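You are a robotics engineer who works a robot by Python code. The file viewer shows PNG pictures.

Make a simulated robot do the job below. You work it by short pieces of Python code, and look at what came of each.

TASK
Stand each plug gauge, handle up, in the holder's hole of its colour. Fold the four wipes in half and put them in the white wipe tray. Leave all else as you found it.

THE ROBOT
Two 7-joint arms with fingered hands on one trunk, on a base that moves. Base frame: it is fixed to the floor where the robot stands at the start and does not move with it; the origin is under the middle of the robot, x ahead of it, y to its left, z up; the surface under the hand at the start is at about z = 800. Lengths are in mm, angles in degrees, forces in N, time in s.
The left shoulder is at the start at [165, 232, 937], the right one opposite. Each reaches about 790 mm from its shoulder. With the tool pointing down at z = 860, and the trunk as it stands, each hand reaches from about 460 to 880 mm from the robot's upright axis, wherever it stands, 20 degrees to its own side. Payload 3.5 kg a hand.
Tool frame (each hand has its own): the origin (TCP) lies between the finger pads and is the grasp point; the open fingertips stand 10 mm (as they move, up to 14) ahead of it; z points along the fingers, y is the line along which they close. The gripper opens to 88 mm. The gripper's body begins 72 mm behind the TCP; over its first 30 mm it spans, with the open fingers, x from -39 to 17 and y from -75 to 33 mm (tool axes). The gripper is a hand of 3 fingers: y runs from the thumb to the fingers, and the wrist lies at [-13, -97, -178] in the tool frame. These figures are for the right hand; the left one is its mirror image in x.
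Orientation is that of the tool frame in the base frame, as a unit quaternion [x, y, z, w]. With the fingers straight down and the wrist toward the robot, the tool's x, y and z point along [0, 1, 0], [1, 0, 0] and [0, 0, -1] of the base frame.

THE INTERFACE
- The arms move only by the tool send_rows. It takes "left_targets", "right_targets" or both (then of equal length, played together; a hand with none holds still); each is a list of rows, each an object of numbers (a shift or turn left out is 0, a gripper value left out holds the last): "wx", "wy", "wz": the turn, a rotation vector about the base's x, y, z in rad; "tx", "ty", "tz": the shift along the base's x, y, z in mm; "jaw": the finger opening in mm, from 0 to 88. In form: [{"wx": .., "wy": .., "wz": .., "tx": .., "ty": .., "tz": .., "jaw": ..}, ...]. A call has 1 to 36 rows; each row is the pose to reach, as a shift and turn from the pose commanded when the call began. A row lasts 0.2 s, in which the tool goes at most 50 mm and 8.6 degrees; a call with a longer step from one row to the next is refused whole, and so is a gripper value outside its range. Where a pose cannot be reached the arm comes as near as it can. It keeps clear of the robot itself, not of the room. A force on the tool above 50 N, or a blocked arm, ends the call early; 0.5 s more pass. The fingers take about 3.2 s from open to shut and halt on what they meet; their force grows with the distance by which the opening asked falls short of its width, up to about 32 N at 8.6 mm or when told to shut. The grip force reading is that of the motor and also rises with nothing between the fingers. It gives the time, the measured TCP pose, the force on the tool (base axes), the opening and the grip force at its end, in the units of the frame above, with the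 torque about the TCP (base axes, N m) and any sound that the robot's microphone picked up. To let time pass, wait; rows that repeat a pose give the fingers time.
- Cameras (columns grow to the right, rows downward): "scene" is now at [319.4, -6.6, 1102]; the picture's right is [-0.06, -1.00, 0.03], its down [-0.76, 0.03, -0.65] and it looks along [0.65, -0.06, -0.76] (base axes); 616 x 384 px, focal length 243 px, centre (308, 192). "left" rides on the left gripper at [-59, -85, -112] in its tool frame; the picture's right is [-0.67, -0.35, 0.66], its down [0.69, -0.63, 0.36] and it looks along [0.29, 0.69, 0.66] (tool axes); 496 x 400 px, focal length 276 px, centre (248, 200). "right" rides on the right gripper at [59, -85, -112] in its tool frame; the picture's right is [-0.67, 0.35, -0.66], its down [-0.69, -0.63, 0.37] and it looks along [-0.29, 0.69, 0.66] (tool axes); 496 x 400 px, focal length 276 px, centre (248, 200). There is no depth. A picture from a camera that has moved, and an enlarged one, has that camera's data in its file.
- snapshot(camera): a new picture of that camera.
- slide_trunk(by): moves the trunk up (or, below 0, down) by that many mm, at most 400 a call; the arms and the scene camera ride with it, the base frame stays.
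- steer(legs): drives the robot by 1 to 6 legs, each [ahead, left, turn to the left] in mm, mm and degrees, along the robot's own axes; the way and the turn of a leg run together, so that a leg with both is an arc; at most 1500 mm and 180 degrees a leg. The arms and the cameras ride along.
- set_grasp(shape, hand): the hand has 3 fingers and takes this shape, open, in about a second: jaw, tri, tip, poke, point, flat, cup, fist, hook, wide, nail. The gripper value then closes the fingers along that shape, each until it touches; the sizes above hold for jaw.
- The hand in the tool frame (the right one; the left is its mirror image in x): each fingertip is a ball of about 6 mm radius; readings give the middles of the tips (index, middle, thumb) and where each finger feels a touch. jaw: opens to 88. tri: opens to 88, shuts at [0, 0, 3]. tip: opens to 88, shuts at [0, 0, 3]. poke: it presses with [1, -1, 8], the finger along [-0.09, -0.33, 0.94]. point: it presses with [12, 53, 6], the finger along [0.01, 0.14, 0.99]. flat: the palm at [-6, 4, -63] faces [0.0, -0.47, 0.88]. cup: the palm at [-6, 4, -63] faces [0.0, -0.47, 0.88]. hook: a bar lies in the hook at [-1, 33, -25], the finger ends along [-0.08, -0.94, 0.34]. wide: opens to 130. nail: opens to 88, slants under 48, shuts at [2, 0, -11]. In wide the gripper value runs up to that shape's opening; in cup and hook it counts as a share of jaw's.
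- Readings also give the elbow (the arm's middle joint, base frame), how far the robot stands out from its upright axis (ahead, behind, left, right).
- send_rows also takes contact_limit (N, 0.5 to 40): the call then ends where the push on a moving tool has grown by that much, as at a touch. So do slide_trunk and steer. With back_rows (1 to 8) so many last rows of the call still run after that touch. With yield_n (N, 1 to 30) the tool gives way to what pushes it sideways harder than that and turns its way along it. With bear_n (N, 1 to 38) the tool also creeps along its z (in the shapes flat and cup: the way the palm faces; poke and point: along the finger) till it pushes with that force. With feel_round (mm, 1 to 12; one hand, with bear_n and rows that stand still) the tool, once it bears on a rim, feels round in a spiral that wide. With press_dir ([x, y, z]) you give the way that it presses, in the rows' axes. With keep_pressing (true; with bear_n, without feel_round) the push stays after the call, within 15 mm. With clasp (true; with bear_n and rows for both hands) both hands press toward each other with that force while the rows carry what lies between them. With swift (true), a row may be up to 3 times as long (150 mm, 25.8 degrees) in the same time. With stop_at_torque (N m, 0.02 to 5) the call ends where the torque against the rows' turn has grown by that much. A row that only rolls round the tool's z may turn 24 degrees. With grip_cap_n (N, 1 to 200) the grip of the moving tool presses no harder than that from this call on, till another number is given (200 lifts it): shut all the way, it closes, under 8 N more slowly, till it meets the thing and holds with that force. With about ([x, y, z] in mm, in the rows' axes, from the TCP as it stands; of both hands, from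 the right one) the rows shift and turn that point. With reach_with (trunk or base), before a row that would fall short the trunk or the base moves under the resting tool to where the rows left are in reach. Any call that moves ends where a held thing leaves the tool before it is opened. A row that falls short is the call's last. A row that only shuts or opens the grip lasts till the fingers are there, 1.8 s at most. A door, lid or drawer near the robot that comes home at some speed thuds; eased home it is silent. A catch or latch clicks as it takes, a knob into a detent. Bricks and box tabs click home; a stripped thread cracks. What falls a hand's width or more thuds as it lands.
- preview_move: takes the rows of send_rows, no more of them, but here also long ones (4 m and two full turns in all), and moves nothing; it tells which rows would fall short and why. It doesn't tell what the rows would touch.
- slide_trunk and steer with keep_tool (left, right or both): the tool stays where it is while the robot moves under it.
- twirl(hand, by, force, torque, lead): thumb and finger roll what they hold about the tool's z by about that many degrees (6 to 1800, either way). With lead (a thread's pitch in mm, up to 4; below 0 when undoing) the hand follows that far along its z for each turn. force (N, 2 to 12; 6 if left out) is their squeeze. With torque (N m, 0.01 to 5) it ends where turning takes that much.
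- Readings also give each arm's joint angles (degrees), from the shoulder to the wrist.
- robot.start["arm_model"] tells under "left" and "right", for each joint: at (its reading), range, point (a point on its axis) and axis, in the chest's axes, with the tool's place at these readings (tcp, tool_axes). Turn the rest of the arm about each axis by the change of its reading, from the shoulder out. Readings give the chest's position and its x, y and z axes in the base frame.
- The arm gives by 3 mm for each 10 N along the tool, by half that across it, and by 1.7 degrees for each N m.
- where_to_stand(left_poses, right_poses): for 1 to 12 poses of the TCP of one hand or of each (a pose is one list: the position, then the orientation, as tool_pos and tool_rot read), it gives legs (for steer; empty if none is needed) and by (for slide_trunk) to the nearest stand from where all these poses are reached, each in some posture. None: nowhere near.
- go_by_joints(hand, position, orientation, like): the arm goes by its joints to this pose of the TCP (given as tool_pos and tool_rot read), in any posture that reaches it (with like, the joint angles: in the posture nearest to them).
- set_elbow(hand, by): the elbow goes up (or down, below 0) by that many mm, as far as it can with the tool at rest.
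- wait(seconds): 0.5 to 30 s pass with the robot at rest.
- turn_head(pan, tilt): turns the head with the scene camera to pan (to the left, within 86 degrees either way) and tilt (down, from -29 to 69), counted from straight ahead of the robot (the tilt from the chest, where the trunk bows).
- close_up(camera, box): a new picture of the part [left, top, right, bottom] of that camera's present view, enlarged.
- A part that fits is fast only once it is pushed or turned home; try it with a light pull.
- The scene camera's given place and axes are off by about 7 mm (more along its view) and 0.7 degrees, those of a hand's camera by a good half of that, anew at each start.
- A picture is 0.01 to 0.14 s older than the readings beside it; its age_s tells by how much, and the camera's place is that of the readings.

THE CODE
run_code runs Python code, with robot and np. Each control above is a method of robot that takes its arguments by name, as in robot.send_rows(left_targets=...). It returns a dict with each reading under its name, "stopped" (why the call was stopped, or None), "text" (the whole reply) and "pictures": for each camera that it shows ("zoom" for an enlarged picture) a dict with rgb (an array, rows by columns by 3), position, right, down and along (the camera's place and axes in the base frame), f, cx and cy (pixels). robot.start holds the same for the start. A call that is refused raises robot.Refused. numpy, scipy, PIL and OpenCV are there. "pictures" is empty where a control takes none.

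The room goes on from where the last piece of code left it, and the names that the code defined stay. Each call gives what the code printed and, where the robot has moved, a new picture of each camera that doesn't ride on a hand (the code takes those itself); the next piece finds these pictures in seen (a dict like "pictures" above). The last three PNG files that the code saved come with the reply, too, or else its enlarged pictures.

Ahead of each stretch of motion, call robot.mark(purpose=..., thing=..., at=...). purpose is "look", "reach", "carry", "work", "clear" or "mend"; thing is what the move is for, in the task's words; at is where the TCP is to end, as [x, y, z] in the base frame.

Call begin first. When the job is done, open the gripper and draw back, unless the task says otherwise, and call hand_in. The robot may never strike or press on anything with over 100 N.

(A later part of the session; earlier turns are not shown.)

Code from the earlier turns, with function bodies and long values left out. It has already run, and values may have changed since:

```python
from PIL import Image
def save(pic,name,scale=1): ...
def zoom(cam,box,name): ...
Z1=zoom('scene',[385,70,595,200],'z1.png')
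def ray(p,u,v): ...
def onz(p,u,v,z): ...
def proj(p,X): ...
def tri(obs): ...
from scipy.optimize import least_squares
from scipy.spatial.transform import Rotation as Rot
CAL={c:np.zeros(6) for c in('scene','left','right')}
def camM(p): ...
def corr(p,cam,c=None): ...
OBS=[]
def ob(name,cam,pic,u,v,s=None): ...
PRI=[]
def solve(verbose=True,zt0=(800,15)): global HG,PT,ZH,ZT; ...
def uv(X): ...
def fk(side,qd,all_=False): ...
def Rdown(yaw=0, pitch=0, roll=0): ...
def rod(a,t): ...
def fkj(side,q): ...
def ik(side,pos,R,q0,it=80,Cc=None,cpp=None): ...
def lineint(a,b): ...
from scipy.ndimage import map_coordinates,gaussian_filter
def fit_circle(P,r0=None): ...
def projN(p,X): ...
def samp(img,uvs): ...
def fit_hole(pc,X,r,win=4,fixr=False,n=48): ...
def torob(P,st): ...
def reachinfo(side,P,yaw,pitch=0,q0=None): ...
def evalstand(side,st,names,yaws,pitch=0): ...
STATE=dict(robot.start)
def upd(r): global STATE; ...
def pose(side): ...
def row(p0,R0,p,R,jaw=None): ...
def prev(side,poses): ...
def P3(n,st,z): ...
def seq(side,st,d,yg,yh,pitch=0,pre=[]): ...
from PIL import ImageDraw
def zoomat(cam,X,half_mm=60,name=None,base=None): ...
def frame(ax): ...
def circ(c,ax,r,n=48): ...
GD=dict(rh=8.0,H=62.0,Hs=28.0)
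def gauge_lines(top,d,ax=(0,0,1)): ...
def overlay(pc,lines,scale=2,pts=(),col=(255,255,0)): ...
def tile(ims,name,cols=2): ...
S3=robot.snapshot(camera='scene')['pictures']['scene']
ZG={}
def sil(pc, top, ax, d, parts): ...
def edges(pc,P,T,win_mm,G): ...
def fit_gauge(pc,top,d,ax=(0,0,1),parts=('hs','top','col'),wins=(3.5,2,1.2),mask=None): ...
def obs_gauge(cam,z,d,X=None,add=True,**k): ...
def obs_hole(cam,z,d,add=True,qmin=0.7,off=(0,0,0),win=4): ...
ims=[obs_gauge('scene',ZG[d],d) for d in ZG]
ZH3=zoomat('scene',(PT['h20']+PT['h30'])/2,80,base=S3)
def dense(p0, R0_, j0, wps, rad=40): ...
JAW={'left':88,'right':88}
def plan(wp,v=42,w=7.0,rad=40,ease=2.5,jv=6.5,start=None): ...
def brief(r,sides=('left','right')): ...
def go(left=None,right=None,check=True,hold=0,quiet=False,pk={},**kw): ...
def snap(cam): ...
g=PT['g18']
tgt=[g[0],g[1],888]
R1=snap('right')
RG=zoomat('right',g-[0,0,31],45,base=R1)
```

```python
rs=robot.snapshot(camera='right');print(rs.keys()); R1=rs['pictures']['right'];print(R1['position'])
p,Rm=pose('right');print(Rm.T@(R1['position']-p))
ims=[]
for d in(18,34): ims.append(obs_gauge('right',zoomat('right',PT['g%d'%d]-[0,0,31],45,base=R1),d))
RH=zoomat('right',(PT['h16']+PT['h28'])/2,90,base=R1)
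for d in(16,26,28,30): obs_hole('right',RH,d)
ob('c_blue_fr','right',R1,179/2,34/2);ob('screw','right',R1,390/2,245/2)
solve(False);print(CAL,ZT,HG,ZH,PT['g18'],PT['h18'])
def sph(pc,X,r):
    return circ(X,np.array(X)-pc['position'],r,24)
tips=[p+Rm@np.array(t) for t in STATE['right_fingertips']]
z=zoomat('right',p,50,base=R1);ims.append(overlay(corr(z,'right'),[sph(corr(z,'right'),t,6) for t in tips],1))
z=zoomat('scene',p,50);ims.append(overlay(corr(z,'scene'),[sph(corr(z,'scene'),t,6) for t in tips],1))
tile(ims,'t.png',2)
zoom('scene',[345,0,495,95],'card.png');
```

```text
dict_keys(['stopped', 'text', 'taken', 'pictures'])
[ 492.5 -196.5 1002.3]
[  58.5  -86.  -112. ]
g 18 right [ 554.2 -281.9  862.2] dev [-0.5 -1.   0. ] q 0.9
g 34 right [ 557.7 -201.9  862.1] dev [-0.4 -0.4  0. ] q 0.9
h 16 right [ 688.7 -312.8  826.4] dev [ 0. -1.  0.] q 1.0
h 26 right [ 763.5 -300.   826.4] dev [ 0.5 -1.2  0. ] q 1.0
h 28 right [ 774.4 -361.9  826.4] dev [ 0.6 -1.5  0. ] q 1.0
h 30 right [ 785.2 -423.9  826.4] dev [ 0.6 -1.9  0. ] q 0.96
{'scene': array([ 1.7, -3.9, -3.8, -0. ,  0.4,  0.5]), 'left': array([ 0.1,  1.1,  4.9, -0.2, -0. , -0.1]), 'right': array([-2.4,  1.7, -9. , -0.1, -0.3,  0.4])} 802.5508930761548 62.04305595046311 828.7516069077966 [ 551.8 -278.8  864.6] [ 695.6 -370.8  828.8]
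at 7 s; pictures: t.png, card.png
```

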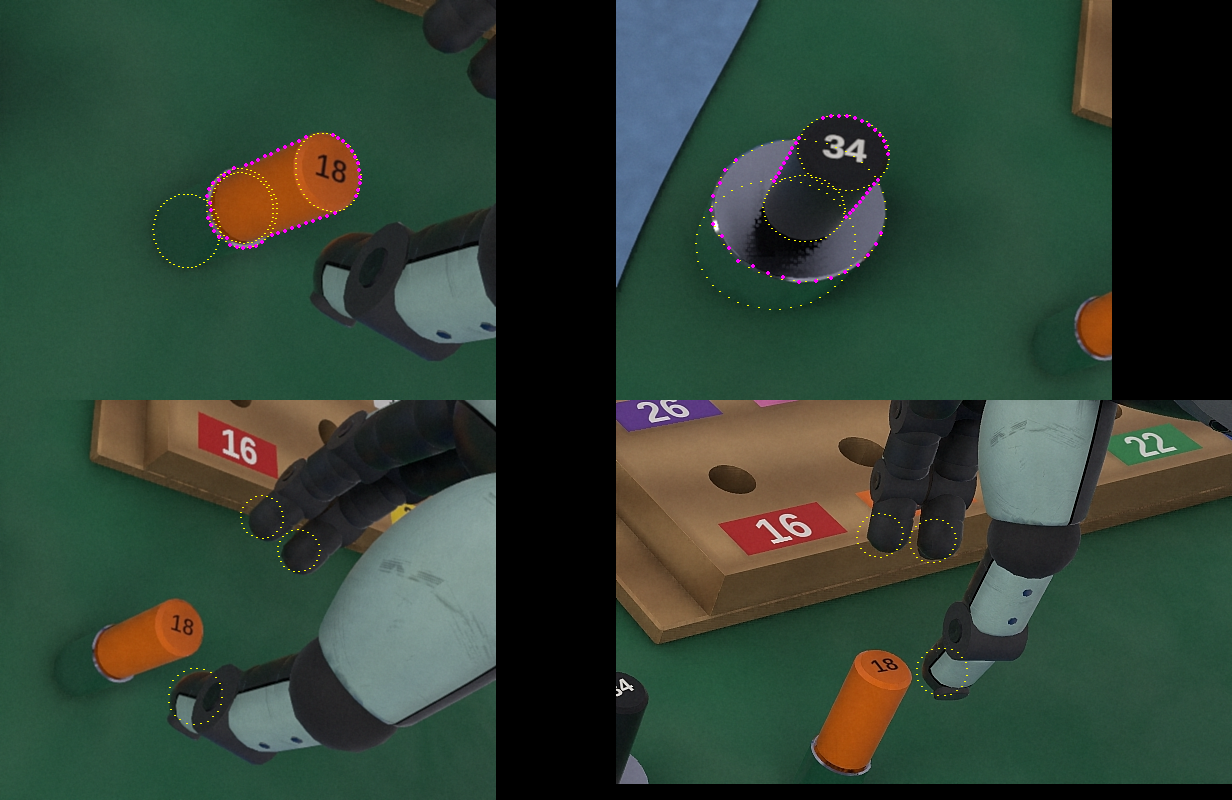

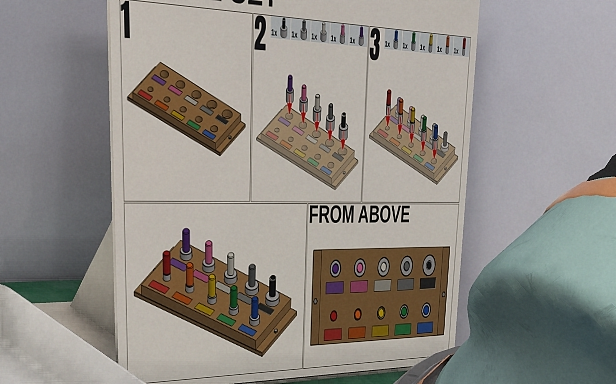

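```python
zr=zoomat('right',p,50,base=R1);zs=zoomat('scene',p,50)
for k,(t,a,b) in enumerate(zip(tips,[(265,119),(301,153),(195,298)],[(885-616,133),(936-616,140),(946-616,273)])):
    n='tip%d_a'%k; ob(n,'right',zr,*a,s=3);ob(n,'scene',zs,*b,s=3);PRI.append((n,t,0.5))
solve(False);print(CAL,ZT,HG,ZH,PT['g18'],PT['h18'])
g=PT['g18'];p,Rm=pose('right')
GOFF={'right':np.array([-1.,0,0]),'left':np.array([1.,0,0])}  # handle axis in the tool frame
tgt=np.r_[g[:2],g[2]-16]-Rdown(-20)@GOFF['right']
r=go(right=[(tgt,Rdown(-20),None)],pk=dict(v=20),hold=1)
R2=snap('right');RG=zoomat('right',g-[0,0,25],45,base=R2)
ims=[obs_gauge('right',RG,18,add=False)]
z=zoomat('scene',g-[0,0,25],45);ims.append(obs_gauge('scene',z,18,add=False));tile(ims,'t.png');print(tgt)
```

```text
{'scene': array([ 1.1, -3.6, -3.4,  0. ,  0.4,  0.4]), 'left': array([ 0.1,  1.7,  5.4, -0.2, -0.1, -0.1]), 'right': array([-3.1,  1.4, -8.6, -0.1, -0.2,  0.4])} 801.8587705447662 62.06992013418683 828.085521321558 [ 552.4 -278.4  863.9] [ 696.4 -370.5  828.1]
rows 6 t=7.9 stopped=None
 right: pos [553.5, -277.1, 847.4] z-axis [0.0, 0.0, -1.0] yaw -19.7 F [0.4, 1.3, 1.4] T [-0.2, -0.16, 0.17] w 43.2 gf 0.0 tips [[5.5, 28.1, 3.7], [-9.3, 28.1, 2.8], [0.0, -27.8, 3.1]] q [135.2, 95.5, -96.0, 129.5, -135.6, 94.8, -124.1]
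 right joints allow a turn about the tool's z of: [330.0, -40.0]
 robot x, y, heading: [-0.1, -1.0, 0.3]
 chest position: [105.3, -0.0, 935.1]
g 18 right [ 552.5 -278.5  863.9] dev [ 0.1 -0.   0. ] q 0.92
g 18 scene [ 552.6 -279.1  863.9] dev [ 0.2 -0.6  0. ] q 0.58
[ 552.7 -277.5  847.9]
at 8 s; pictures: scene, t.png
```

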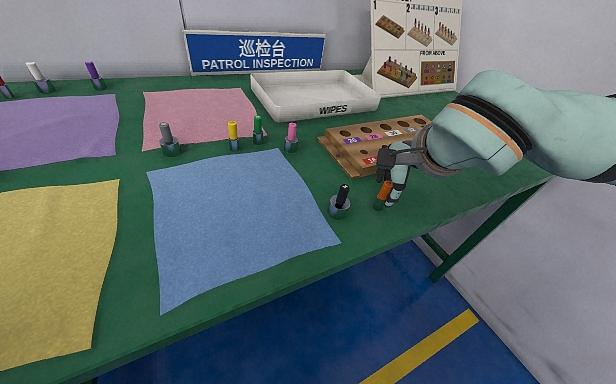

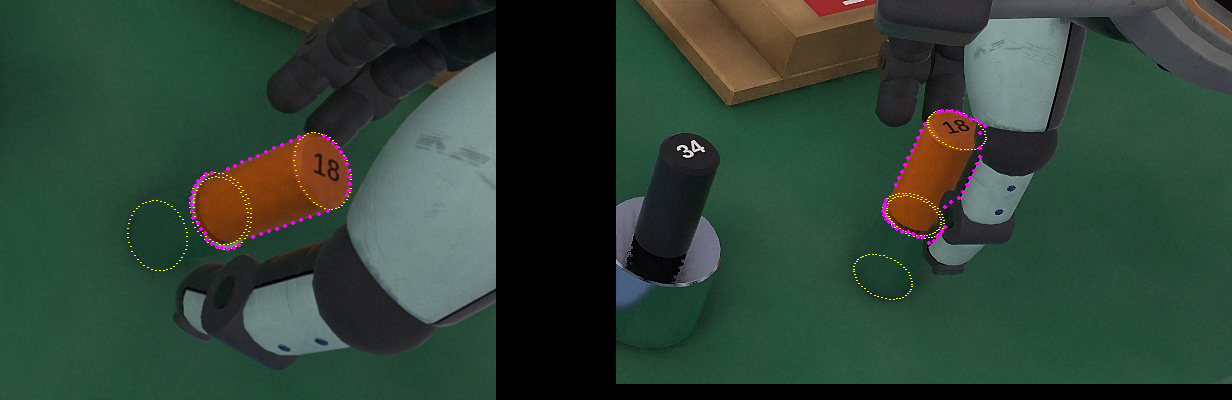

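```python
obs_gauge('right',RG,18)
def grip(side,jaw=0,cap=None,n=1,**kw):
    if cap: kw['grip_cap_n']=cap
    r=upd(robot.send_rows(**{side+'_targets':[dict(jaw=jaw)]*n},**kw));JAW[side]=jaw;brief(r,[side]);return r
r=grip('right',0,15)
R3=snap('right');RG=zoomat('right',g-[0,0,25],45,base=R3)
ims=[obs_gauge('right',RG,18,add=False)]
z=zoomat('scene',g-[0,0,25],45);ims.append(overlay(corr(z,'scene'),gauge_lines(g,18),1));tile(ims,'t.png')
```

```text
g 18 right [ 552.5 -278.5  863.9] dev [ 0.1 -0.   0. ] q 0.92
t=10.2 stopped=None
 right: pos [553.4, -277.2, 847.6] z-axis [0.0, 0.0, -1.0] yaw -19.7 F [0.3, 1.4, 1.6] T [-0.22, -0.15, 0.16] w 5.3 gf 11.8 tips [[4.4, 6.1, 3.6], [-9.1, 9.9, 2.5], [-1.3, -12.1, 2.9]] q [135.2, 95.5, -95.9, 129.5, -135.6, 94.8, -124.1]
 left_mean force: [0.03, -0.02, -0.18]
 right_mean force: [0.44, 1.31, 1.63]
 right_touch: [[2.1, 3.5, 4.4], [-7.1, 5.9, 3.3], [-2.1, -8.7, 3.0]]
 right joints allow a turn about the tool's z of: [330.0, -40.0]
 robot x, y, heading: [-0.1, -1.0, 0.3]
 chest position: [105.2, -0.0, 935.2]
g 18 right [ 551.2 -282.   863.9] dev [-1.2 -3.6  0. ] q 0.56
at 10 s; pictures: scene, t.png
```

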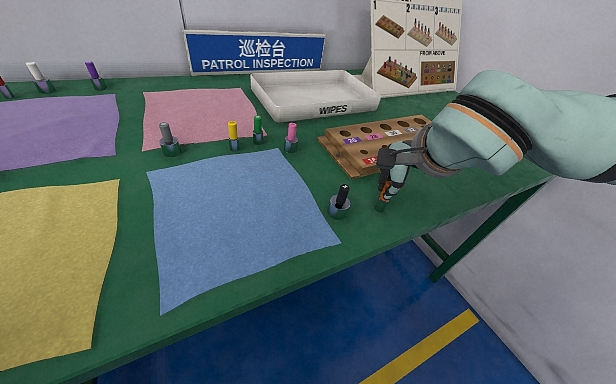

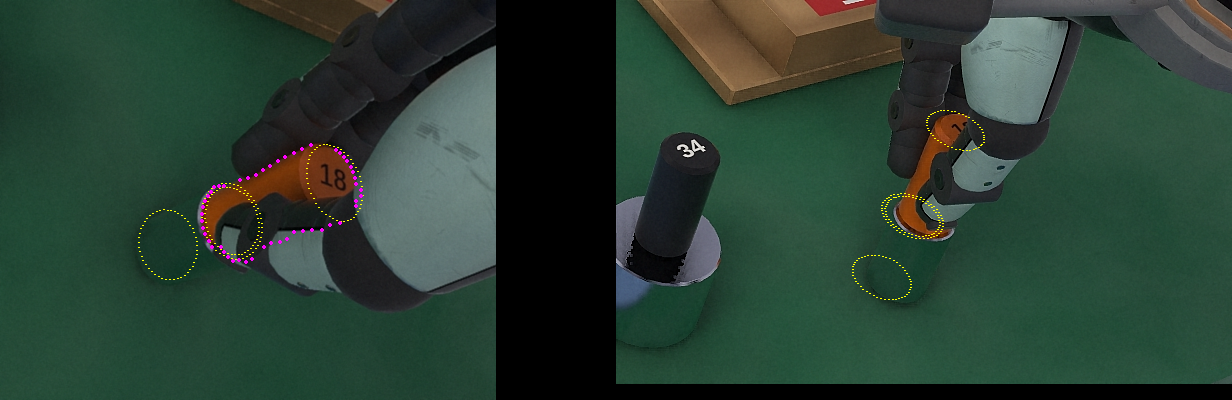

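```python
p,Rm=pose('right');h=PT['h18']
tgt=np.r_[h[:2],ZH+10+46]-Rdown(-20)@np.array([-5,-2,0])
robot.mark(purpose='carry',thing='orange plug gauge 18 to the orange hole',at=[tgt[0],tgt[1],853])
r=go(right=[(np.r_[p[:2],905],None,None),(np.r_[tgt[:2],905],Rdown(-20),None),(tgt,None,None)],hold=1,pk=dict(v=36))
p,Rm=pose('right')
RG=zoomat('right',p-[0,0,25],50);SG=zoomat('scene',p-[0,0,25],45)
top=p+Rm@np.array([-3.2,-1.8,-16.3])
tile([overlay(corr(RG,'right'),gauge_lines(top,18)+[circ(h,(0,0,1),9.6)],2),overlay(corr(SG,'scene'),gauge_lines(top,18)+[circ(h,(0,0,1),9.6)],2)],'t.png',1)
```

```text
rows 10 t=11.8 stopped=stopped in row 6 (right hand): the held thing left the tool; the commanded pose is now the measured one
 right: pos [644.8, -333.7, 904.4] z-axis [-0.003, 0.0, -1.0] yaw -20.1 F [0.0, 2.2, 0.0] T [-0.69, 0.1, -0.07] w 0.0 gf 7.4 tips [[4.8, 2.8, 4.4], [-9.1, 2.9, 2.8], [-0.1, -5.5, 3.4]] q [137.9, 89.9, -96.6, 101.8, -126.4, 89.9, -144.2]
 right joints allow a turn about the tool's z of: [120.0, -20.0]
 robot x, y, heading: [-0.1, -1.0, 0.3]
 chest position: [106.0, -0.1, 934.8]
 stopped in row 6 (right hand): the held thing left the tool; the commanded pose is now the measured one
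at 12 s; pictures: scene, t.png
```

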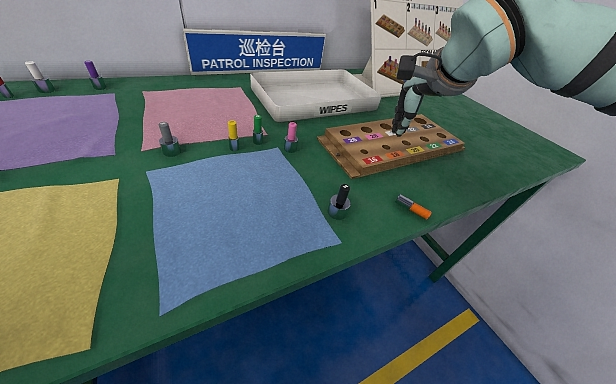

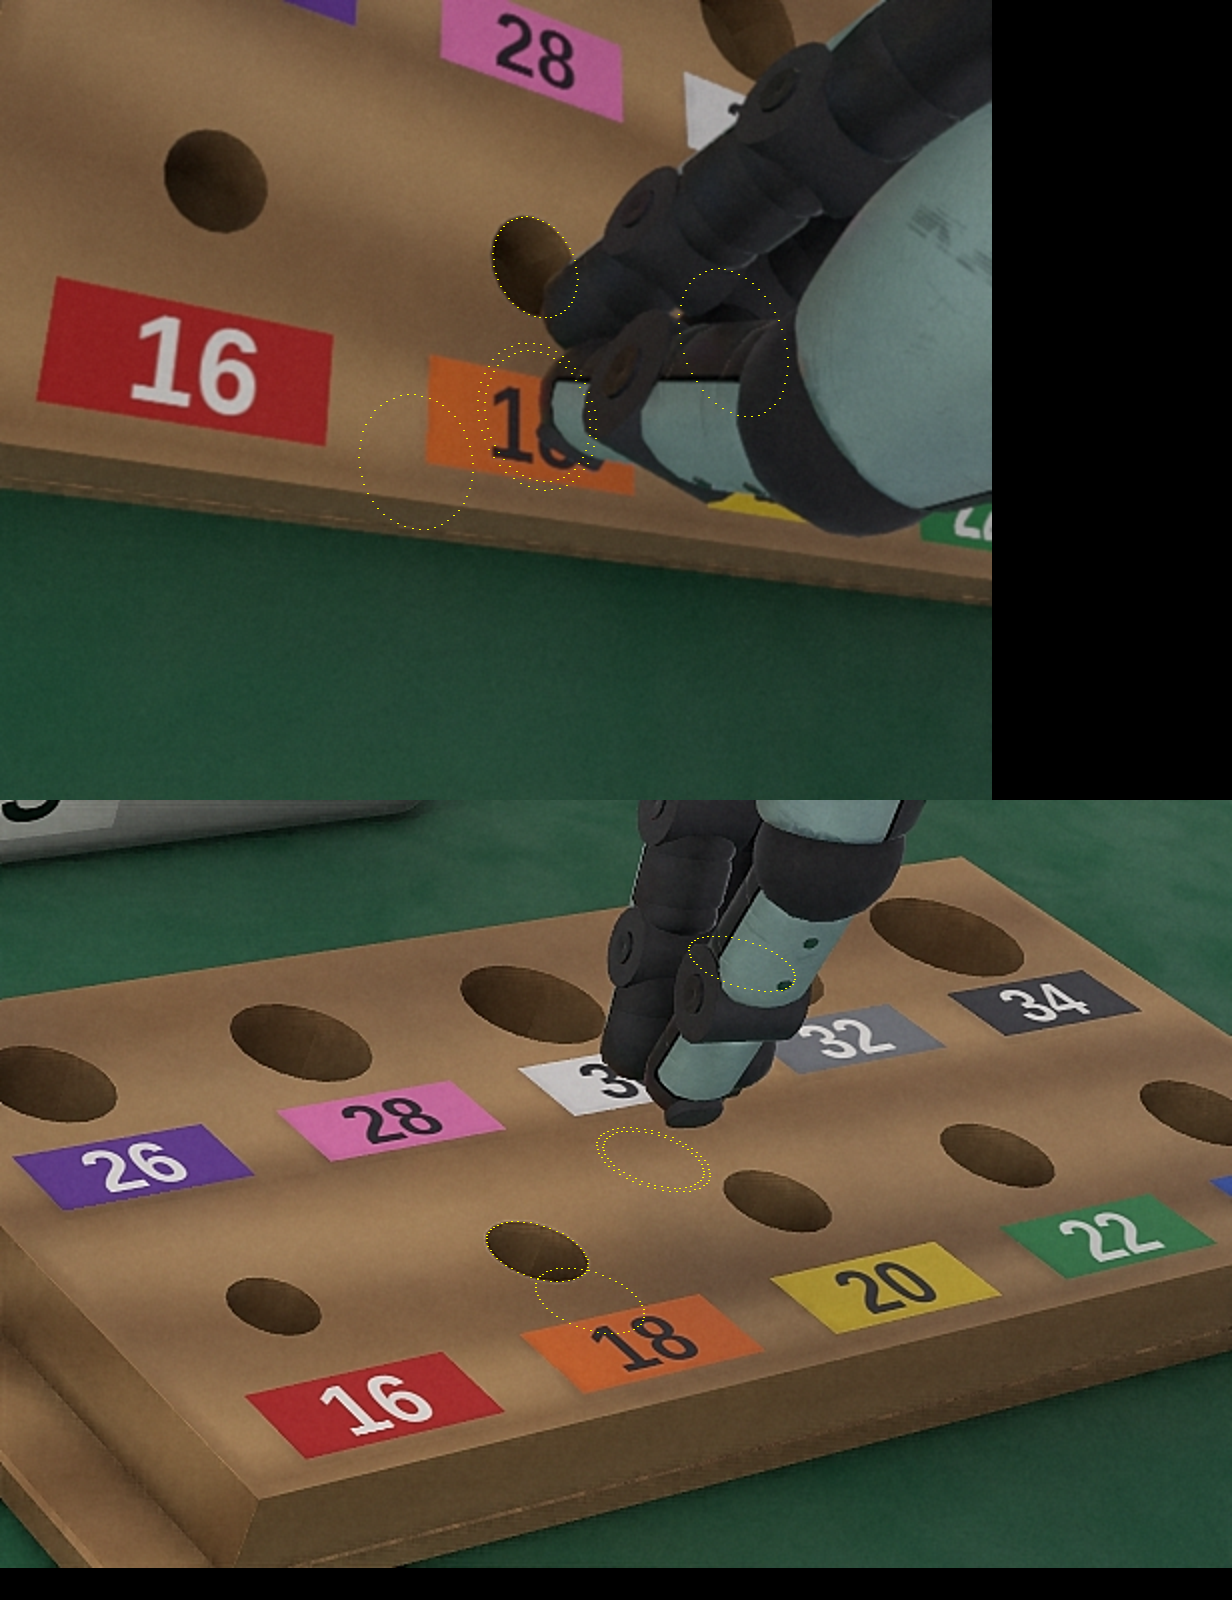

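```python
R4=snap('right');save(R4,'r4.png',2)
RH=zoomat('right',(PT['h16']+PT['h28'])/2,90,base=R4)
for d in(16,26,28): obs_hole('right',RH,d)
solve(False);print(CAL,ZT,HG,ZH,PT['h18'])
S4=snap('scene');X=onz(corr(S4,'scene'),414,207,ZT+9);print(X,uv(X))
ZL=zoomat('scene',X,45,base=S4);save(ZL,'zl.png',2)
```

```text
h 16 right [ 685.8 -309.   828.1] dev [0.1 0.3 0. ] q 1.0
h 26 right [ 759.8 -296.2  828.1] dev [0.3 0.3 0. ] q 1.0
h 28 right [ 770.5 -357.5  828.1] dev [0.2 0.3 0. ] q 1.0
{'scene': array([ 1.7, -3.4, -3.7,  0. ,  0.2,  0.4]), 'left': array([ 0.2,  2. ,  4.5, -0.3, -0.1, -0.1]), 'right': array([-3.1,  1.5, -8.9,  0. , -0.3,  0.3])} 802.1598156774245 62.01287749919908 828.2043654177455 [ 696.5 -369.8  828.2]
[ 535.4 -343.   811.2] [ 466.1 -432.4  811.2]
at 12 s; pictures: r4.png, zl.png
```

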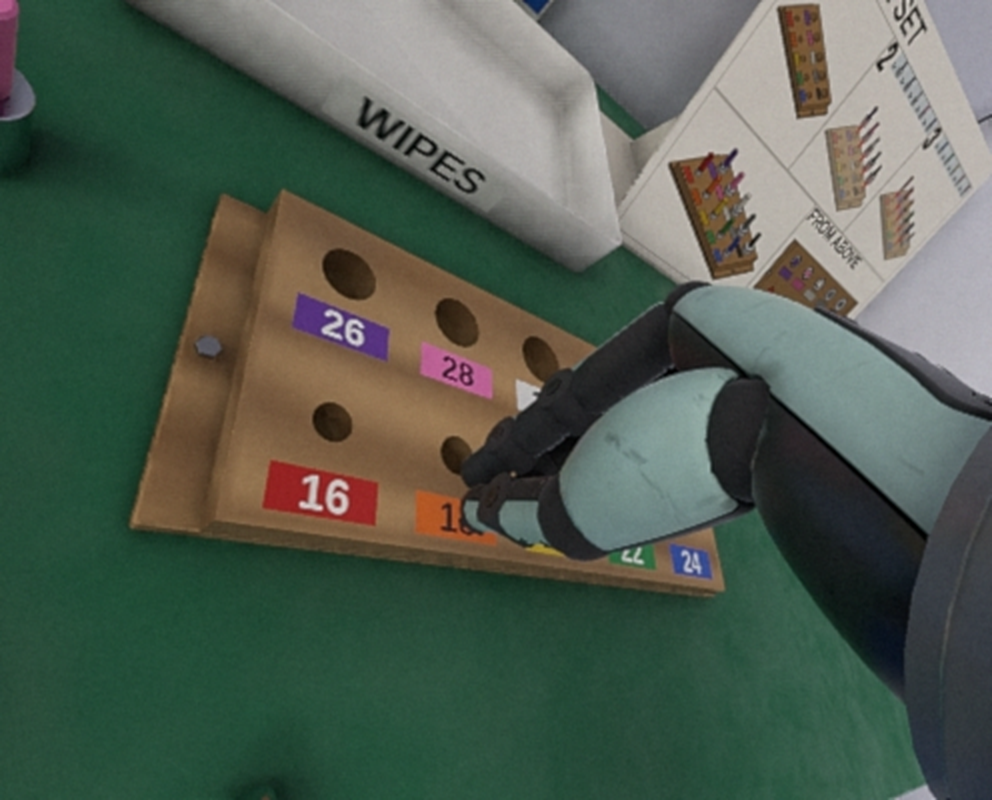

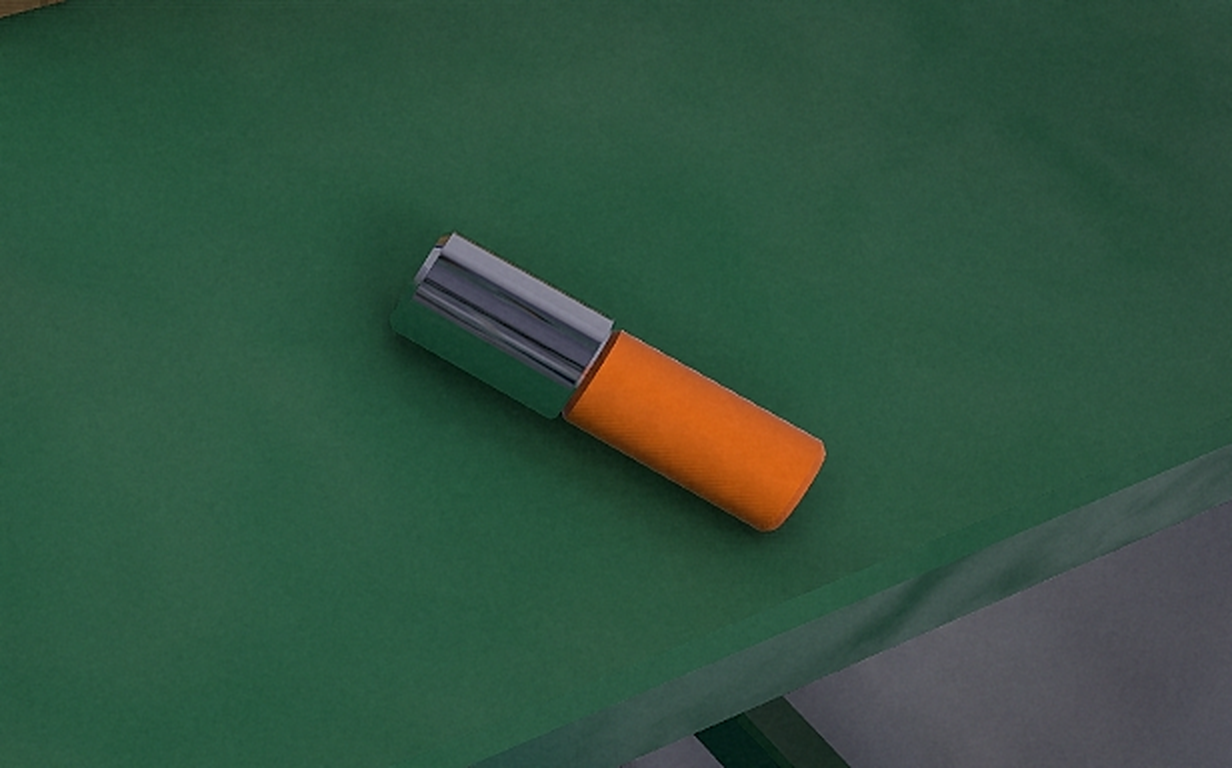

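```python
Zc=corr(ZL,'scene')
a=onz(Zc,420/2,282/2,ZT+9);b=onz(Zc,797/2,490/2,ZT+9);print('steel end',a,uv(a),'handle end',b,uv(b),np.linalg.norm(a-b),np.degrees(np.arctan2(*(b-a)[1::-1])))
ZL2=zoomat('scene',X,45)
ax=(b-a)/np.linalg.norm(b-a)
tile([overlay(corr(ZL2,'scene'),gauge_lines(b,18,ax),2)],'t.png')
print(robot.snapshot(camera='scene')['text'])
print('edge',uv(onz(Zc,900/2,590/2,ZT)),uv(onz(Zc,1200/2,458/2,ZT)))
```

```text
steel end [ 560.2 -323.2  811.2] [ 494.1 -417.3  811.2] handle end [ 511.4 -359.1  811.2] [ 439.7 -444.   811.2] 60.64370010426205 -143.666959968527
taken
edge [ 423.1 -454.7  802.2] [ 423.6 -526.4  802.2]
at 12 s; pictures: t.png
```

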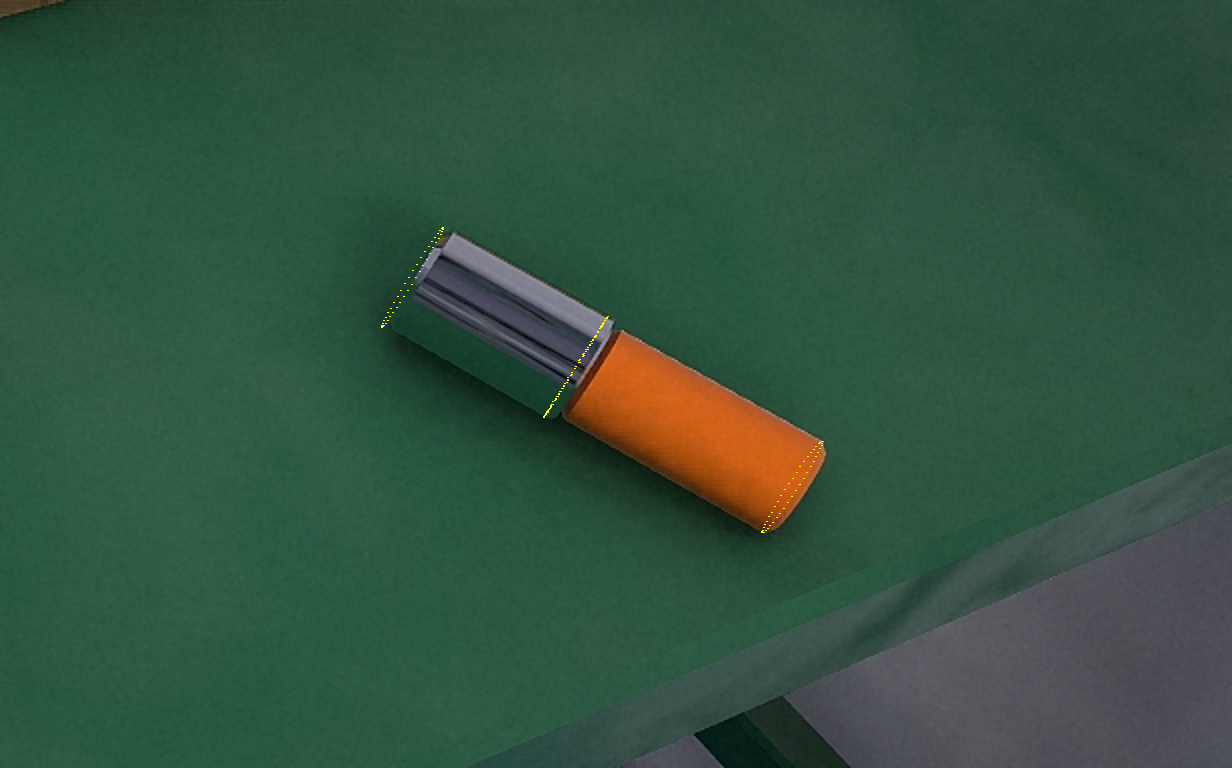

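```python
LY=dict(a=np.array([560.2,-323.2,811.2]),b=np.array([511.4,-359.1,811.2]))
robot.mark(purpose='mend',thing='pinch shape for the round gauge handles',at=list(pose('right')[0]))
r=upd(robot.set_grasp(shape='tip',hand='right'));JAW['right']=88;brief(r,['right'])
p,Rm=pose('right')
RG=zoomat('right',p-[0,0,-15],75);SG=zoomat('scene',p+[0,0,30],70)
tile([Image.fromarray(RG['rgb']),Image.fromarray(SG['rgb'])],'t.png')
def Rgauge(a,flip,rho):
    # tool orientation for a gauge whose handle->steel direction is a (horizontal)
    a=np.array([a[0],a[1],0.]);a/=np.linalg.norm(a);dn=np.array([0,0,-1.]);r=np.radians(rho)
    z=dn*np.cos(r)+a*np.sin(r);x=(a*np.cos(r)-dn*np.sin(r))*(-1 if flip else 1);return np.array([x,np.cross(z,x),z]).T
def Rup(Rp,a,yaw):
    a=np.array([a[0],a[1],0.]);a/=np.linalg.norm(a);k=np.cross(a,[0,0,-1.]);R=Rot.from_rotvec(k*np.pi/2).as_matrix()@Rp
    y0=np.degrees(np.arctan2(R[1,1],R[0,1]));return Rot.from_euler('z',yaw-y0,degrees=True).as_matrix()@R
a=LY['a']-LY['b'];gp=LY['b']+a/np.linalg.norm(a)*15;h=PT['h18']
def short(t): return t.replace('hand would fall short','').split('; with reach_with')[0][:170]
for flip in(0,1):
  for rho in(25,35,45):
    Rp=Rgauge(a,flip,rho)
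    print(flip,rho,'pick',short(prev('right',[(gp+[0,0,70],Rp),(gp,Rp)])))
    for yaw in((0,30,60) if not flip else(-30,0,30)):
        Rq=Rup(Rp,a,yaw);print('     place',yaw,short(prev('right',[(h+[0,0,70],Rq),(h+[0,0,25],Rq)])))
```

```text
t=12.7 stopped=None
 right: pos [644.9, -333.5, 904.8] z-axis [-0.004, 0.002, -1.0] yaw -20.1 F [0.3, 1.9, -0.3] T [-0.54, 0.05, -0.02] w 76.6 gf 0.0 tips [[1.4, 45.2, 3.2], [-7.9, -3.8, -38.0], [-0.2, -45.0, 2.9]] q [137.9, 89.7, -96.6, 101.6, -126.4, 90.0, -144.2]
 robot x, y, heading: [-0.1, -1.0, 0.3]
 chest position: [105.6, -0.1, 934.9]
0 25 pick every row is in reach
     place 0 every row is in reach
     place 30 right : row 2 (row 2: joint 3, 5 at its end (1 is at the shoulder); short by 35.0 mm and 1.0 degrees; another posture of the arm reaches the last pose
     place 60 right : row 2 (row 2: joint 5, 7 at its end (1 is at the shoulder); short by 8.0 mm and 0.0 degrees; another posture of the arm reaches the last pose
0 35 pick every row is in reach
     place 0 every row is in reach
     place 30 every row is in reach
     place 60 right : row 1, 2 (row 1: joint 1, 3, 7 at its end (1 is at the shoulder); short by 16.0 mm and 23.0 degrees; another posture of the arm reaches the last pose
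0 45 pick every row is in reach
     place 0 every row is in reach
     place 30 every row is in reach
     place 60 right : row 1, 2 (row 1: joint 1, 3, 7 at its end (1 is at the shoulder); short by 26.0 mm and 37.0 degrees; another posture of the arm reaches the last pose
1 25 pick right : row 1, 2 (row 1: joint 7 at its end (1 is at the shoulder); short by 94.0 mm and 111.0 degrees; another posture of the arm reaches the last pose
     place -30 every row is in reach
     place 0 right : row 1, 2 (row 1: joint 7 at its end (1 is at the shoulder); short by 16.0 mm and 16.0 degrees; another posture of the arm reaches the last pose
     place 30 right : row 1, 2 (row 1: joint 7 at its end (1 is at the shoulder); short by 41.0 mm and 50.0 degrees; no clear posture reaches the last pose from here; it does with the 
1 35 pick right : row 1, 2 (row 1: joint 7 at its end (1 is at the shoulder); short by 91.0 mm and 109.0 degrees; another posture of the arm reaches the last pose
     place -30 every row is in reach
     place 0 right : row 1, 2 (row 1: joint 7 at its end (1 is at the shoulder); short by 17.0 mm and 15.0 degrees; another posture of the arm reaches the last pose
     place 30 right : row 1, 2 (row 1: joint 7 at its end (1 is at the shoulder); short by 40.0 mm and 46.0 degrees; no clear posture reaches the last pose from here; it does with the 
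1 45 pick right : row 1, 2 (row 1: joint 1, 7 at its end (1 is at the shoulder); short by 86.0 mm and 104.0 degrees; another posture of the arm reaches the last pose
     place -30 every row is in reach
     place 0 right : row 1, 2 (row 1: joint 7 at its end (1 is at the shoulder); short by 12.0 mm and 9.0 degrees; another posture of the arm reaches the last pose
     place 30 right : row 1, 2 (row 1: joint 7 at its end (1 is at the shoulder); short by 40.0 mm and 41.0 degrees; no clear posture reaches the last pose from here; it does with the
at 13 s; pictures: scene, t.png
```

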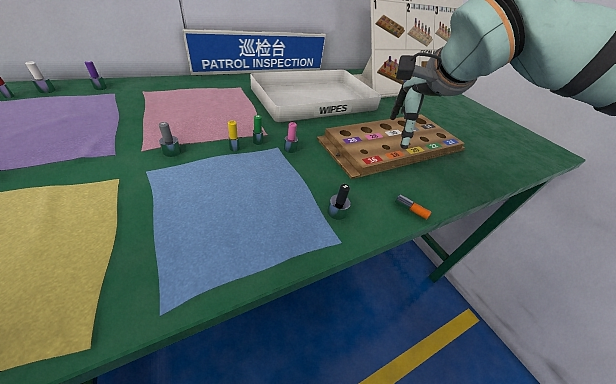

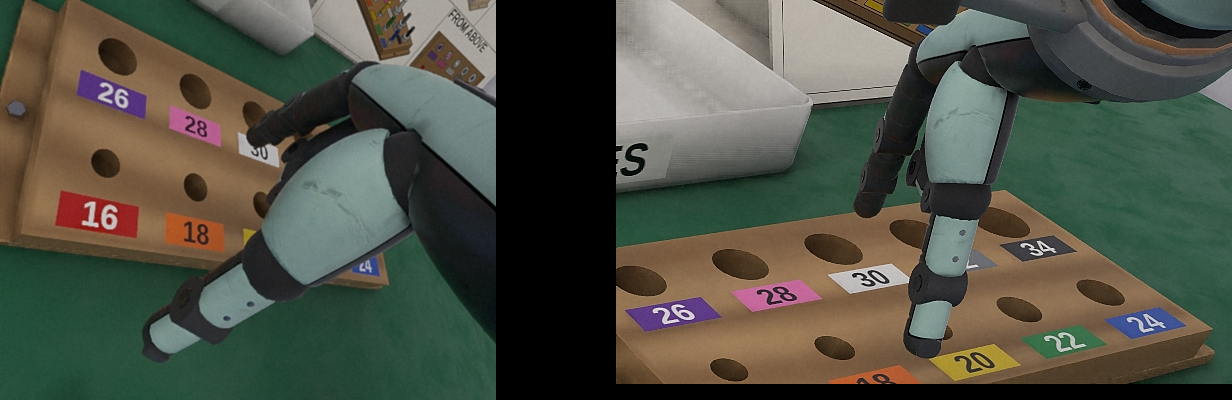

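```python
JAW['right']=80
g=PT['g28'];print(g)
robot.mark(purpose='reach',thing='pink plug gauge 28',at=[g[0],g[1],848])
r=go(right=[([g[0]-10,g[1]-18,905],Rdown(-12),44),([g[0],g[1],888],None,40)],hold=1)
R5=snap('right');ims=[]
for d in(28,22,20): ims.append(obs_gauge('right',zoomat('right',PT['g%d'%d]-[0,0,31],40,base=R5),d))
solve(False);print(CAL,ZT,HG,ZH,[PT[n] for n in('g28','g22','g20','h28')])
tile(ims,'t.png',3)
```

```text
[ 745.2 -162.7  864.2]
rows 9 t=16.0 stopped=None
 right: pos [745.1, -163.2, 888.1] z-axis [0.006, -0.001, -1.0] yaw -11.9 F [-0.3, 0.8, 0.2] T [-0.3, 0.04, 0.12] w 38.3 gf 0.0 tips [[1.0, 25.1, 3.2], [-8.1, -3.3, -40.0], [0.0, -26.5, 2.9]] q [133.2, 56.6, -93.0, 75.5, -124.6, 85.1, -141.9]
 right joints allow a turn about the tool's z of: [70.0, -20.0]
 robot x, y, heading: [-0.1, -1.0, 0.3]
 chest position: [106.1, 0.5, 934.8]
g 28 right [ 745.4 -162.5  864.2] dev [0.2 0.2 0. ] q 0.96
g 22 right [778.8 -97.2 864.2] dev [0.3 0.3 0. ] q 0.87
g 20 right [759.1 -45.9 864.3] dev [0.5 0.1 0. ] q 0.87
{'scene': array([ 1.7, -3.3, -3.9,  0. ,  0.2,  0.4]), 'left': array([ 0. ,  2.2,  4.5, -0.3, -0.1, -0.1]), 'right': array([-3.1,  1.6, -8.8,  0. , -0.3,  0.3])} 801.8882141499762 62.04291813588963 828.1172149758988 [array([ 745.5, -162.7,  864. ]), array([779. , -97.3, 863.9]), array([759.2, -45.9, 864. ]), array([ 770.6, -357.1,  828.1])]
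at 16 s; pictures: scene, t.png
```

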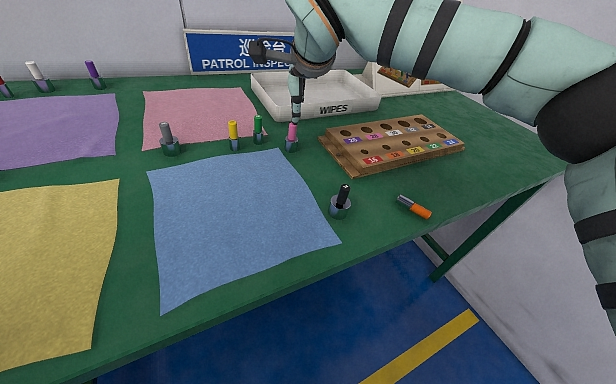

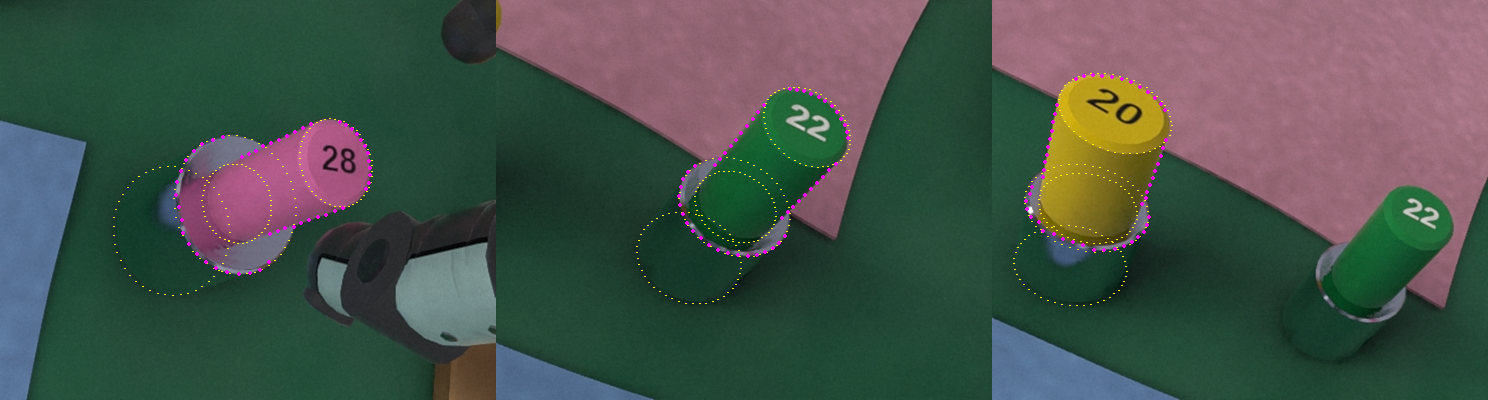

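```python
g=PT['g28'];Rg=Rdown(-12);GOFF={'right':np.array([0.4,-0.5,0]),'left':np.array([-0.4,-0.5,0])}
tgt=np.r_[g[:2],g[2]-13]-Rg@GOFF['right']
r=go(right=[(tgt,Rg,32)],pk=dict(v=20),hold=1)
p,Rm=pose('right');print('gauge in tool',Rm.T@(g-p))
```

```text
rows 5 t=17.2 stopped=None
 right: pos [745.5, -163.1, 851.2] z-axis [-0.004, -0.001, -1.0] yaw -11.9 F [0.1, 1.2, 1.7] T [-0.21, 0.13, 0.26] w 32.0 gf 0.1 tips [[-0.1, 21.6, 2.9], [-7.7, -2.8, -40.3], [-0.4, -22.1, 3.1]] q [129.6, 56.6, -93.2, 77.7, -126.1, 82.1, -137.9]
 right joints allow a turn about the tool's z of: [70.0, -30.0]
 robot x, y, heading: [-0.1, -1.0, 0.3]
 chest position: [106.2, 0.5, 934.8]
gauge in tool [  0.4  -0.1 -12.8]
at 17 s; pictures: scene
```

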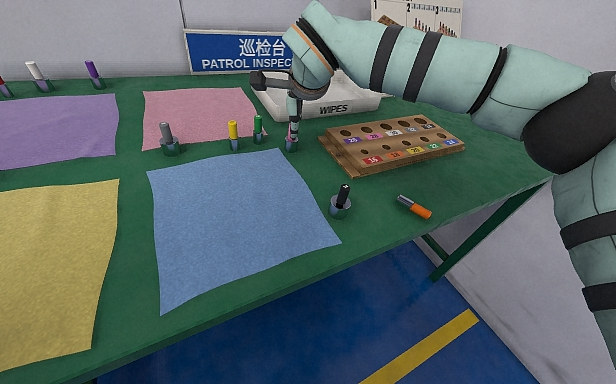

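```python
RGa=zoomat('right',g-[0,0,25],40);SGa=zoomat('scene',g-[0,0,25],40)
r=grip('right',0,7)
RGb=zoomat('right',g-[0,0,25],40);SGb=zoomat('scene',g-[0,0,25],40)
tile([overlay(corr(z,c),gauge_lines(g,28),1) for z,c in((RGa,'right'),(SGa,'scene'),(RGb,'right'),(SGb,'scene'))],'t.png')
```

```text
t=18.9 stopped=None
 right: pos [745.5, -163.2, 850.4] z-axis [-0.004, -0.001, -1.0] yaw -11.9 F [0.5, 1.5, 1.5] T [-0.3, 0.17, 0.24] w 14.2 gf 7.6 tips [[1.0, 11.5, 2.5], [-6.6, -2.8, -43.2], [0.1, -11.3, 1.9]] q [129.5, 56.6, -93.2, 77.8, -126.1, 82.0, -137.9]
 left_mean force: [-0.49, 0.18, -0.3]
 right_mean force: [0.34, 1.39, 1.73]
 right_touch: [[0.5, 8.1, 2.6], None, [0.1, -8.1, 2.3]]
 right joints allow a turn about the tool's z of: [70.0, -30.0]
 robot x, y, heading: [-0.1, -1.0, 0.3]
 chest position: [106.2, 0.5, 934.8]
at 19 s; pictures: scene, t.png
```

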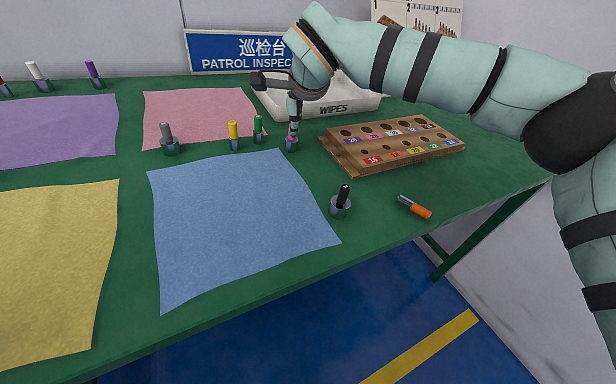

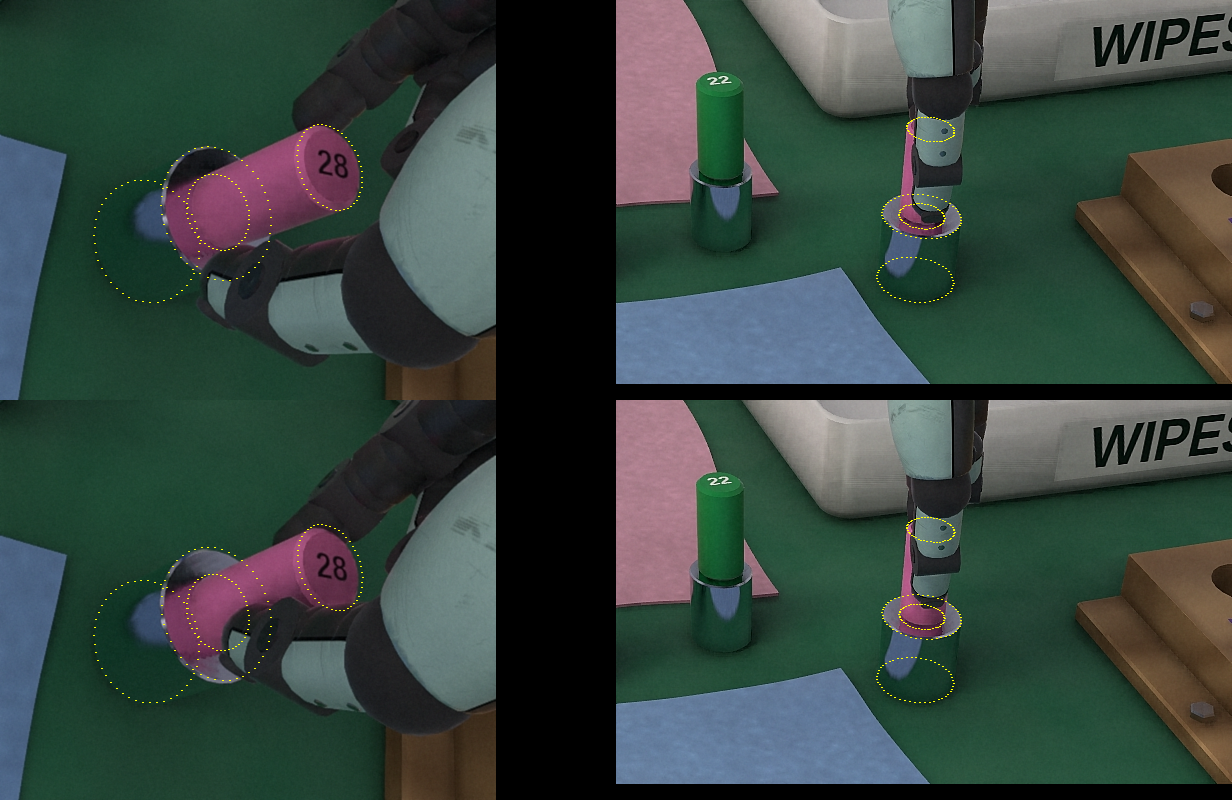

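```python
p,Rm=pose('right');h=PT['h28'];TOP0=Rm.T@(g-p);print(TOP0)
robot.mark(purpose='carry',thing='pink plug gauge 28 to the pink hole',at=[h[0],h[1],856])
r=go(right=[(p+[0,0,7],None,None)],pk=dict(v=8),hold=3)
p,Rm=pose('right');top=p+Rm@TOP0
RGb=zoomat('right',top-[0,0,25],40);SGb=zoomat('scene',top-[0,0,25],40)
tile([overlay(corr(z,c),gauge_lines(top,28),1) for z,c in((RGb,'right'),(SGb,'scene'))],'t.png')
```

```text
[  0.5  -0.1 -13.6]
rows 5 t=20.1 stopped=None
 right: pos [745.2, -163.0, 857.5] z-axis [-0.006, 0.001, -1.0] yaw -11.9 F [0.5, 0.8, -2.0] T [-0.26, -0.05, -0.05] w 12.9 gf 7.4 tips [[0.1, 11.3, 2.2], [-6.9, -1.8, -49.7], [0.7, -10.8, 1.8]] q [130.2, 56.6, -93.2, 77.4, -125.7, 82.6, -138.7]
 left_mean force: [-0.55, 0.17, -0.43]
 right_mean force: [0.48, 0.93, -2.0]
 right_touch: [[-0.5, 9.8, 3.5], None, [0.3, -7.8, 2.4]]
 right joints allow a turn about the tool's z of: [70.0, -30.0]
 robot x, y, heading: [-0.1, -1.0, 0.3]
 chest position: [106.4, 0.5, 934.8]
at 20 s; pictures: scene, t.png
```

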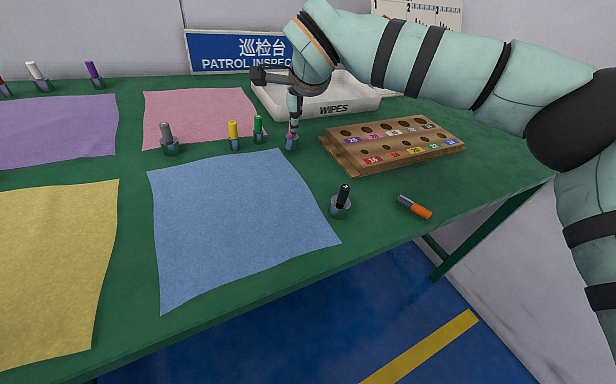

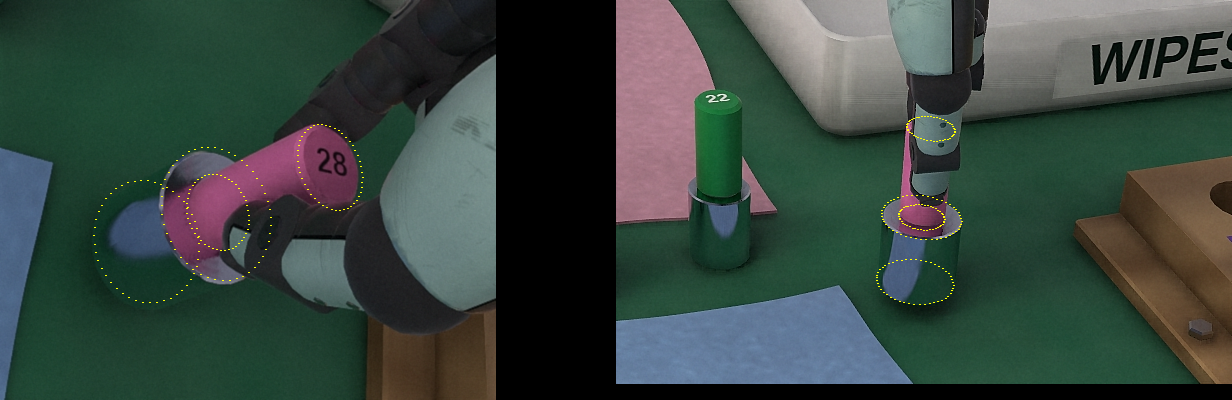

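```python
p,Rm=pose('right');Rh=Rdown(-22)
tgt=np.r_[h[:2],ZH+6+62]-Rh@TOP0
r=go(right=[(np.r_[p[:2],897],None,None),(np.r_[tgt[:2],897],Rh,None),(tgt,None,None)],hold=1,pk=dict(v=30,rad=25))
def fit_held(pcs,top,ax,d,wins=(2.5,1.6,1.1),masks=None,sig=(1.5,1.5,1.5,2.5),partsl=None):
    Gs=[gaussian_filter(np.sqrt(pc['rgb'].astype(float)),(1,1,0)) for pc in pcs]
    top0=np.array(top,float);ax0=np.array(ax,float);x=np.zeros(5);piv=top0-ax0*16
    def T(x):
        R=Rot.from_rotvec(np.radians([x[3],x[4],0])).as_matrix();return R,piv+x[:3]
    for w in wins:
        R,t=T(x);tp=t+R@(top0-piv);a=R@ax0;data=[]
        for i,(pc,G) in enumerate(zip(pcs,Gs)):
            P,Tn,N=sil(pc,tp,a,d,partsl[i] if partsl else('hs','top','col','ss','bot'));E,n,sc=edges(pc,P,Tn,w,G)
            ok=masks[i](P,N) if masks else np.ones(len(P),bool)
            data.append((pc,(P[ok]-t)@R,E[ok],n[ok],sc))
        def f(x):
            R,t=T(x);return np.concatenate([((projN(pc,Pl@R.T+t)-E)*n).sum(1)/sc for pc,Pl,E,n,sc in data]+[0.3*x[:3]/np.array(sig[:3]),0.3*x[3:]/sig[3]])
        s=least_squares(f,x,loss='cauchy',f_scale=0.25);x=s.x
    R,t=T(x);return t+R@(top0-piv),R@ax0,[dd[2] for dd in data],float(np.mean(np.abs(s.fun[:-5])<0.35))
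def segdist(pc,P,A,B,r):
    # True where the ray from the camera to P passes a capsule A-B in front of P
    o=pc['position'];out=np.zeros(len(P),bool)
    for t in np.linspace(0,1,12):
        c=A+(B-A)*t;D=P-o;L=np.linalg.norm(D,axis=1);D=D/L[:,None];s=D@(c-o);dd=np.linalg.norm(o+D*s[:,None]-c,axis=1)
        out|=(dd<(r[0]+(r[1]-r[0])*t))&(s<L)
    return out
def held(side,d,top,ax=(0,0,1),hole=None,name='t.png',**k):
    p,Rm=pose(side);tp=np.array(STATE[side+'_fingertips']);mid=np.array(top)-np.array(ax)*36
    zs=[zoomat(side,mid,42),zoomat('scene',mid,42)];pcs=[corr(zs[0],side),corr(zs[1],'scene')]
    def mk(pc):
        def m(P,N):
            o=segdist(pc,P,p+Rm@tp[2],p+Rm@np.array([0,-24,-35.]),(7,12))|segdist(pc,P,p+Rm@tp[0],p+Rm@np.array([tp[0][0],26,-30.]),(6,8))
            return ~o
        return m
    t,a,Es,q=fit_held(pcs,top,ax,d,masks=[mk(pc) for pc in pcs],**k)
    bot=t-a*GD['H'];L=gauge_lines(t,d,a)+([circ(PT['h%d'%d],(0,0,1),d/2+.62)] if hole is None else [circ(hole,(0,0,1),d/2+.62)])
    tile([overlay(pc,L,2,E) for pc,E in zip(pcs,Es)],name,1)
    print('top',t,'bottom',bot,'tilt',np.degrees(a[:2]),'q',round(q,2),'top in tool',Rm.T@(t-p),'bottom-hole',bot-(PT['h%d'%d] if hole is None else hole))
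    return t,a,bot,zs
p,Rm=pose('right')
t_,a_,b_,zs=held('right',28,p+Rm@TOP0)
```

```text
rows 12 t=23.4 stopped=None
 right: pos [770.8, -356.9, 883.1] z-axis [0.0, 0.0, -1.0] yaw -22.2 F [0.8, 0.4, -1.2] T [-0.17, 0.04, 0.08] w 12.2 gf 6.8 tips [[0.9, 12.0, 3.0], [-7.0, -1.2, -50.1], [0.1, -11.8, 2.0]] q [127.8, 69.3, -93.9, 62.9, -119.5, 79.3, -156.0]
 right_touch: [[0.9, 7.8, 2.9], None, [0.6, -7.7, 1.6]]
 right joints allow a turn about the tool's z of: [50.0, -10.0]
 robot x, y, heading: [-0.1, -1.0, 0.3]
 chest position: [106.3, -0.0, 934.8]
top [ 771.9 -357.7  896.2] bottom [ 769.2 -354.4  834.3] tilt [ 2.4 -3.1] q 0.72 top in tool [ -0.3   1.3 -13.1] bottom-hole [-1.3  2.7  6.2]
at 23 s; pictures: scene, t.png
```

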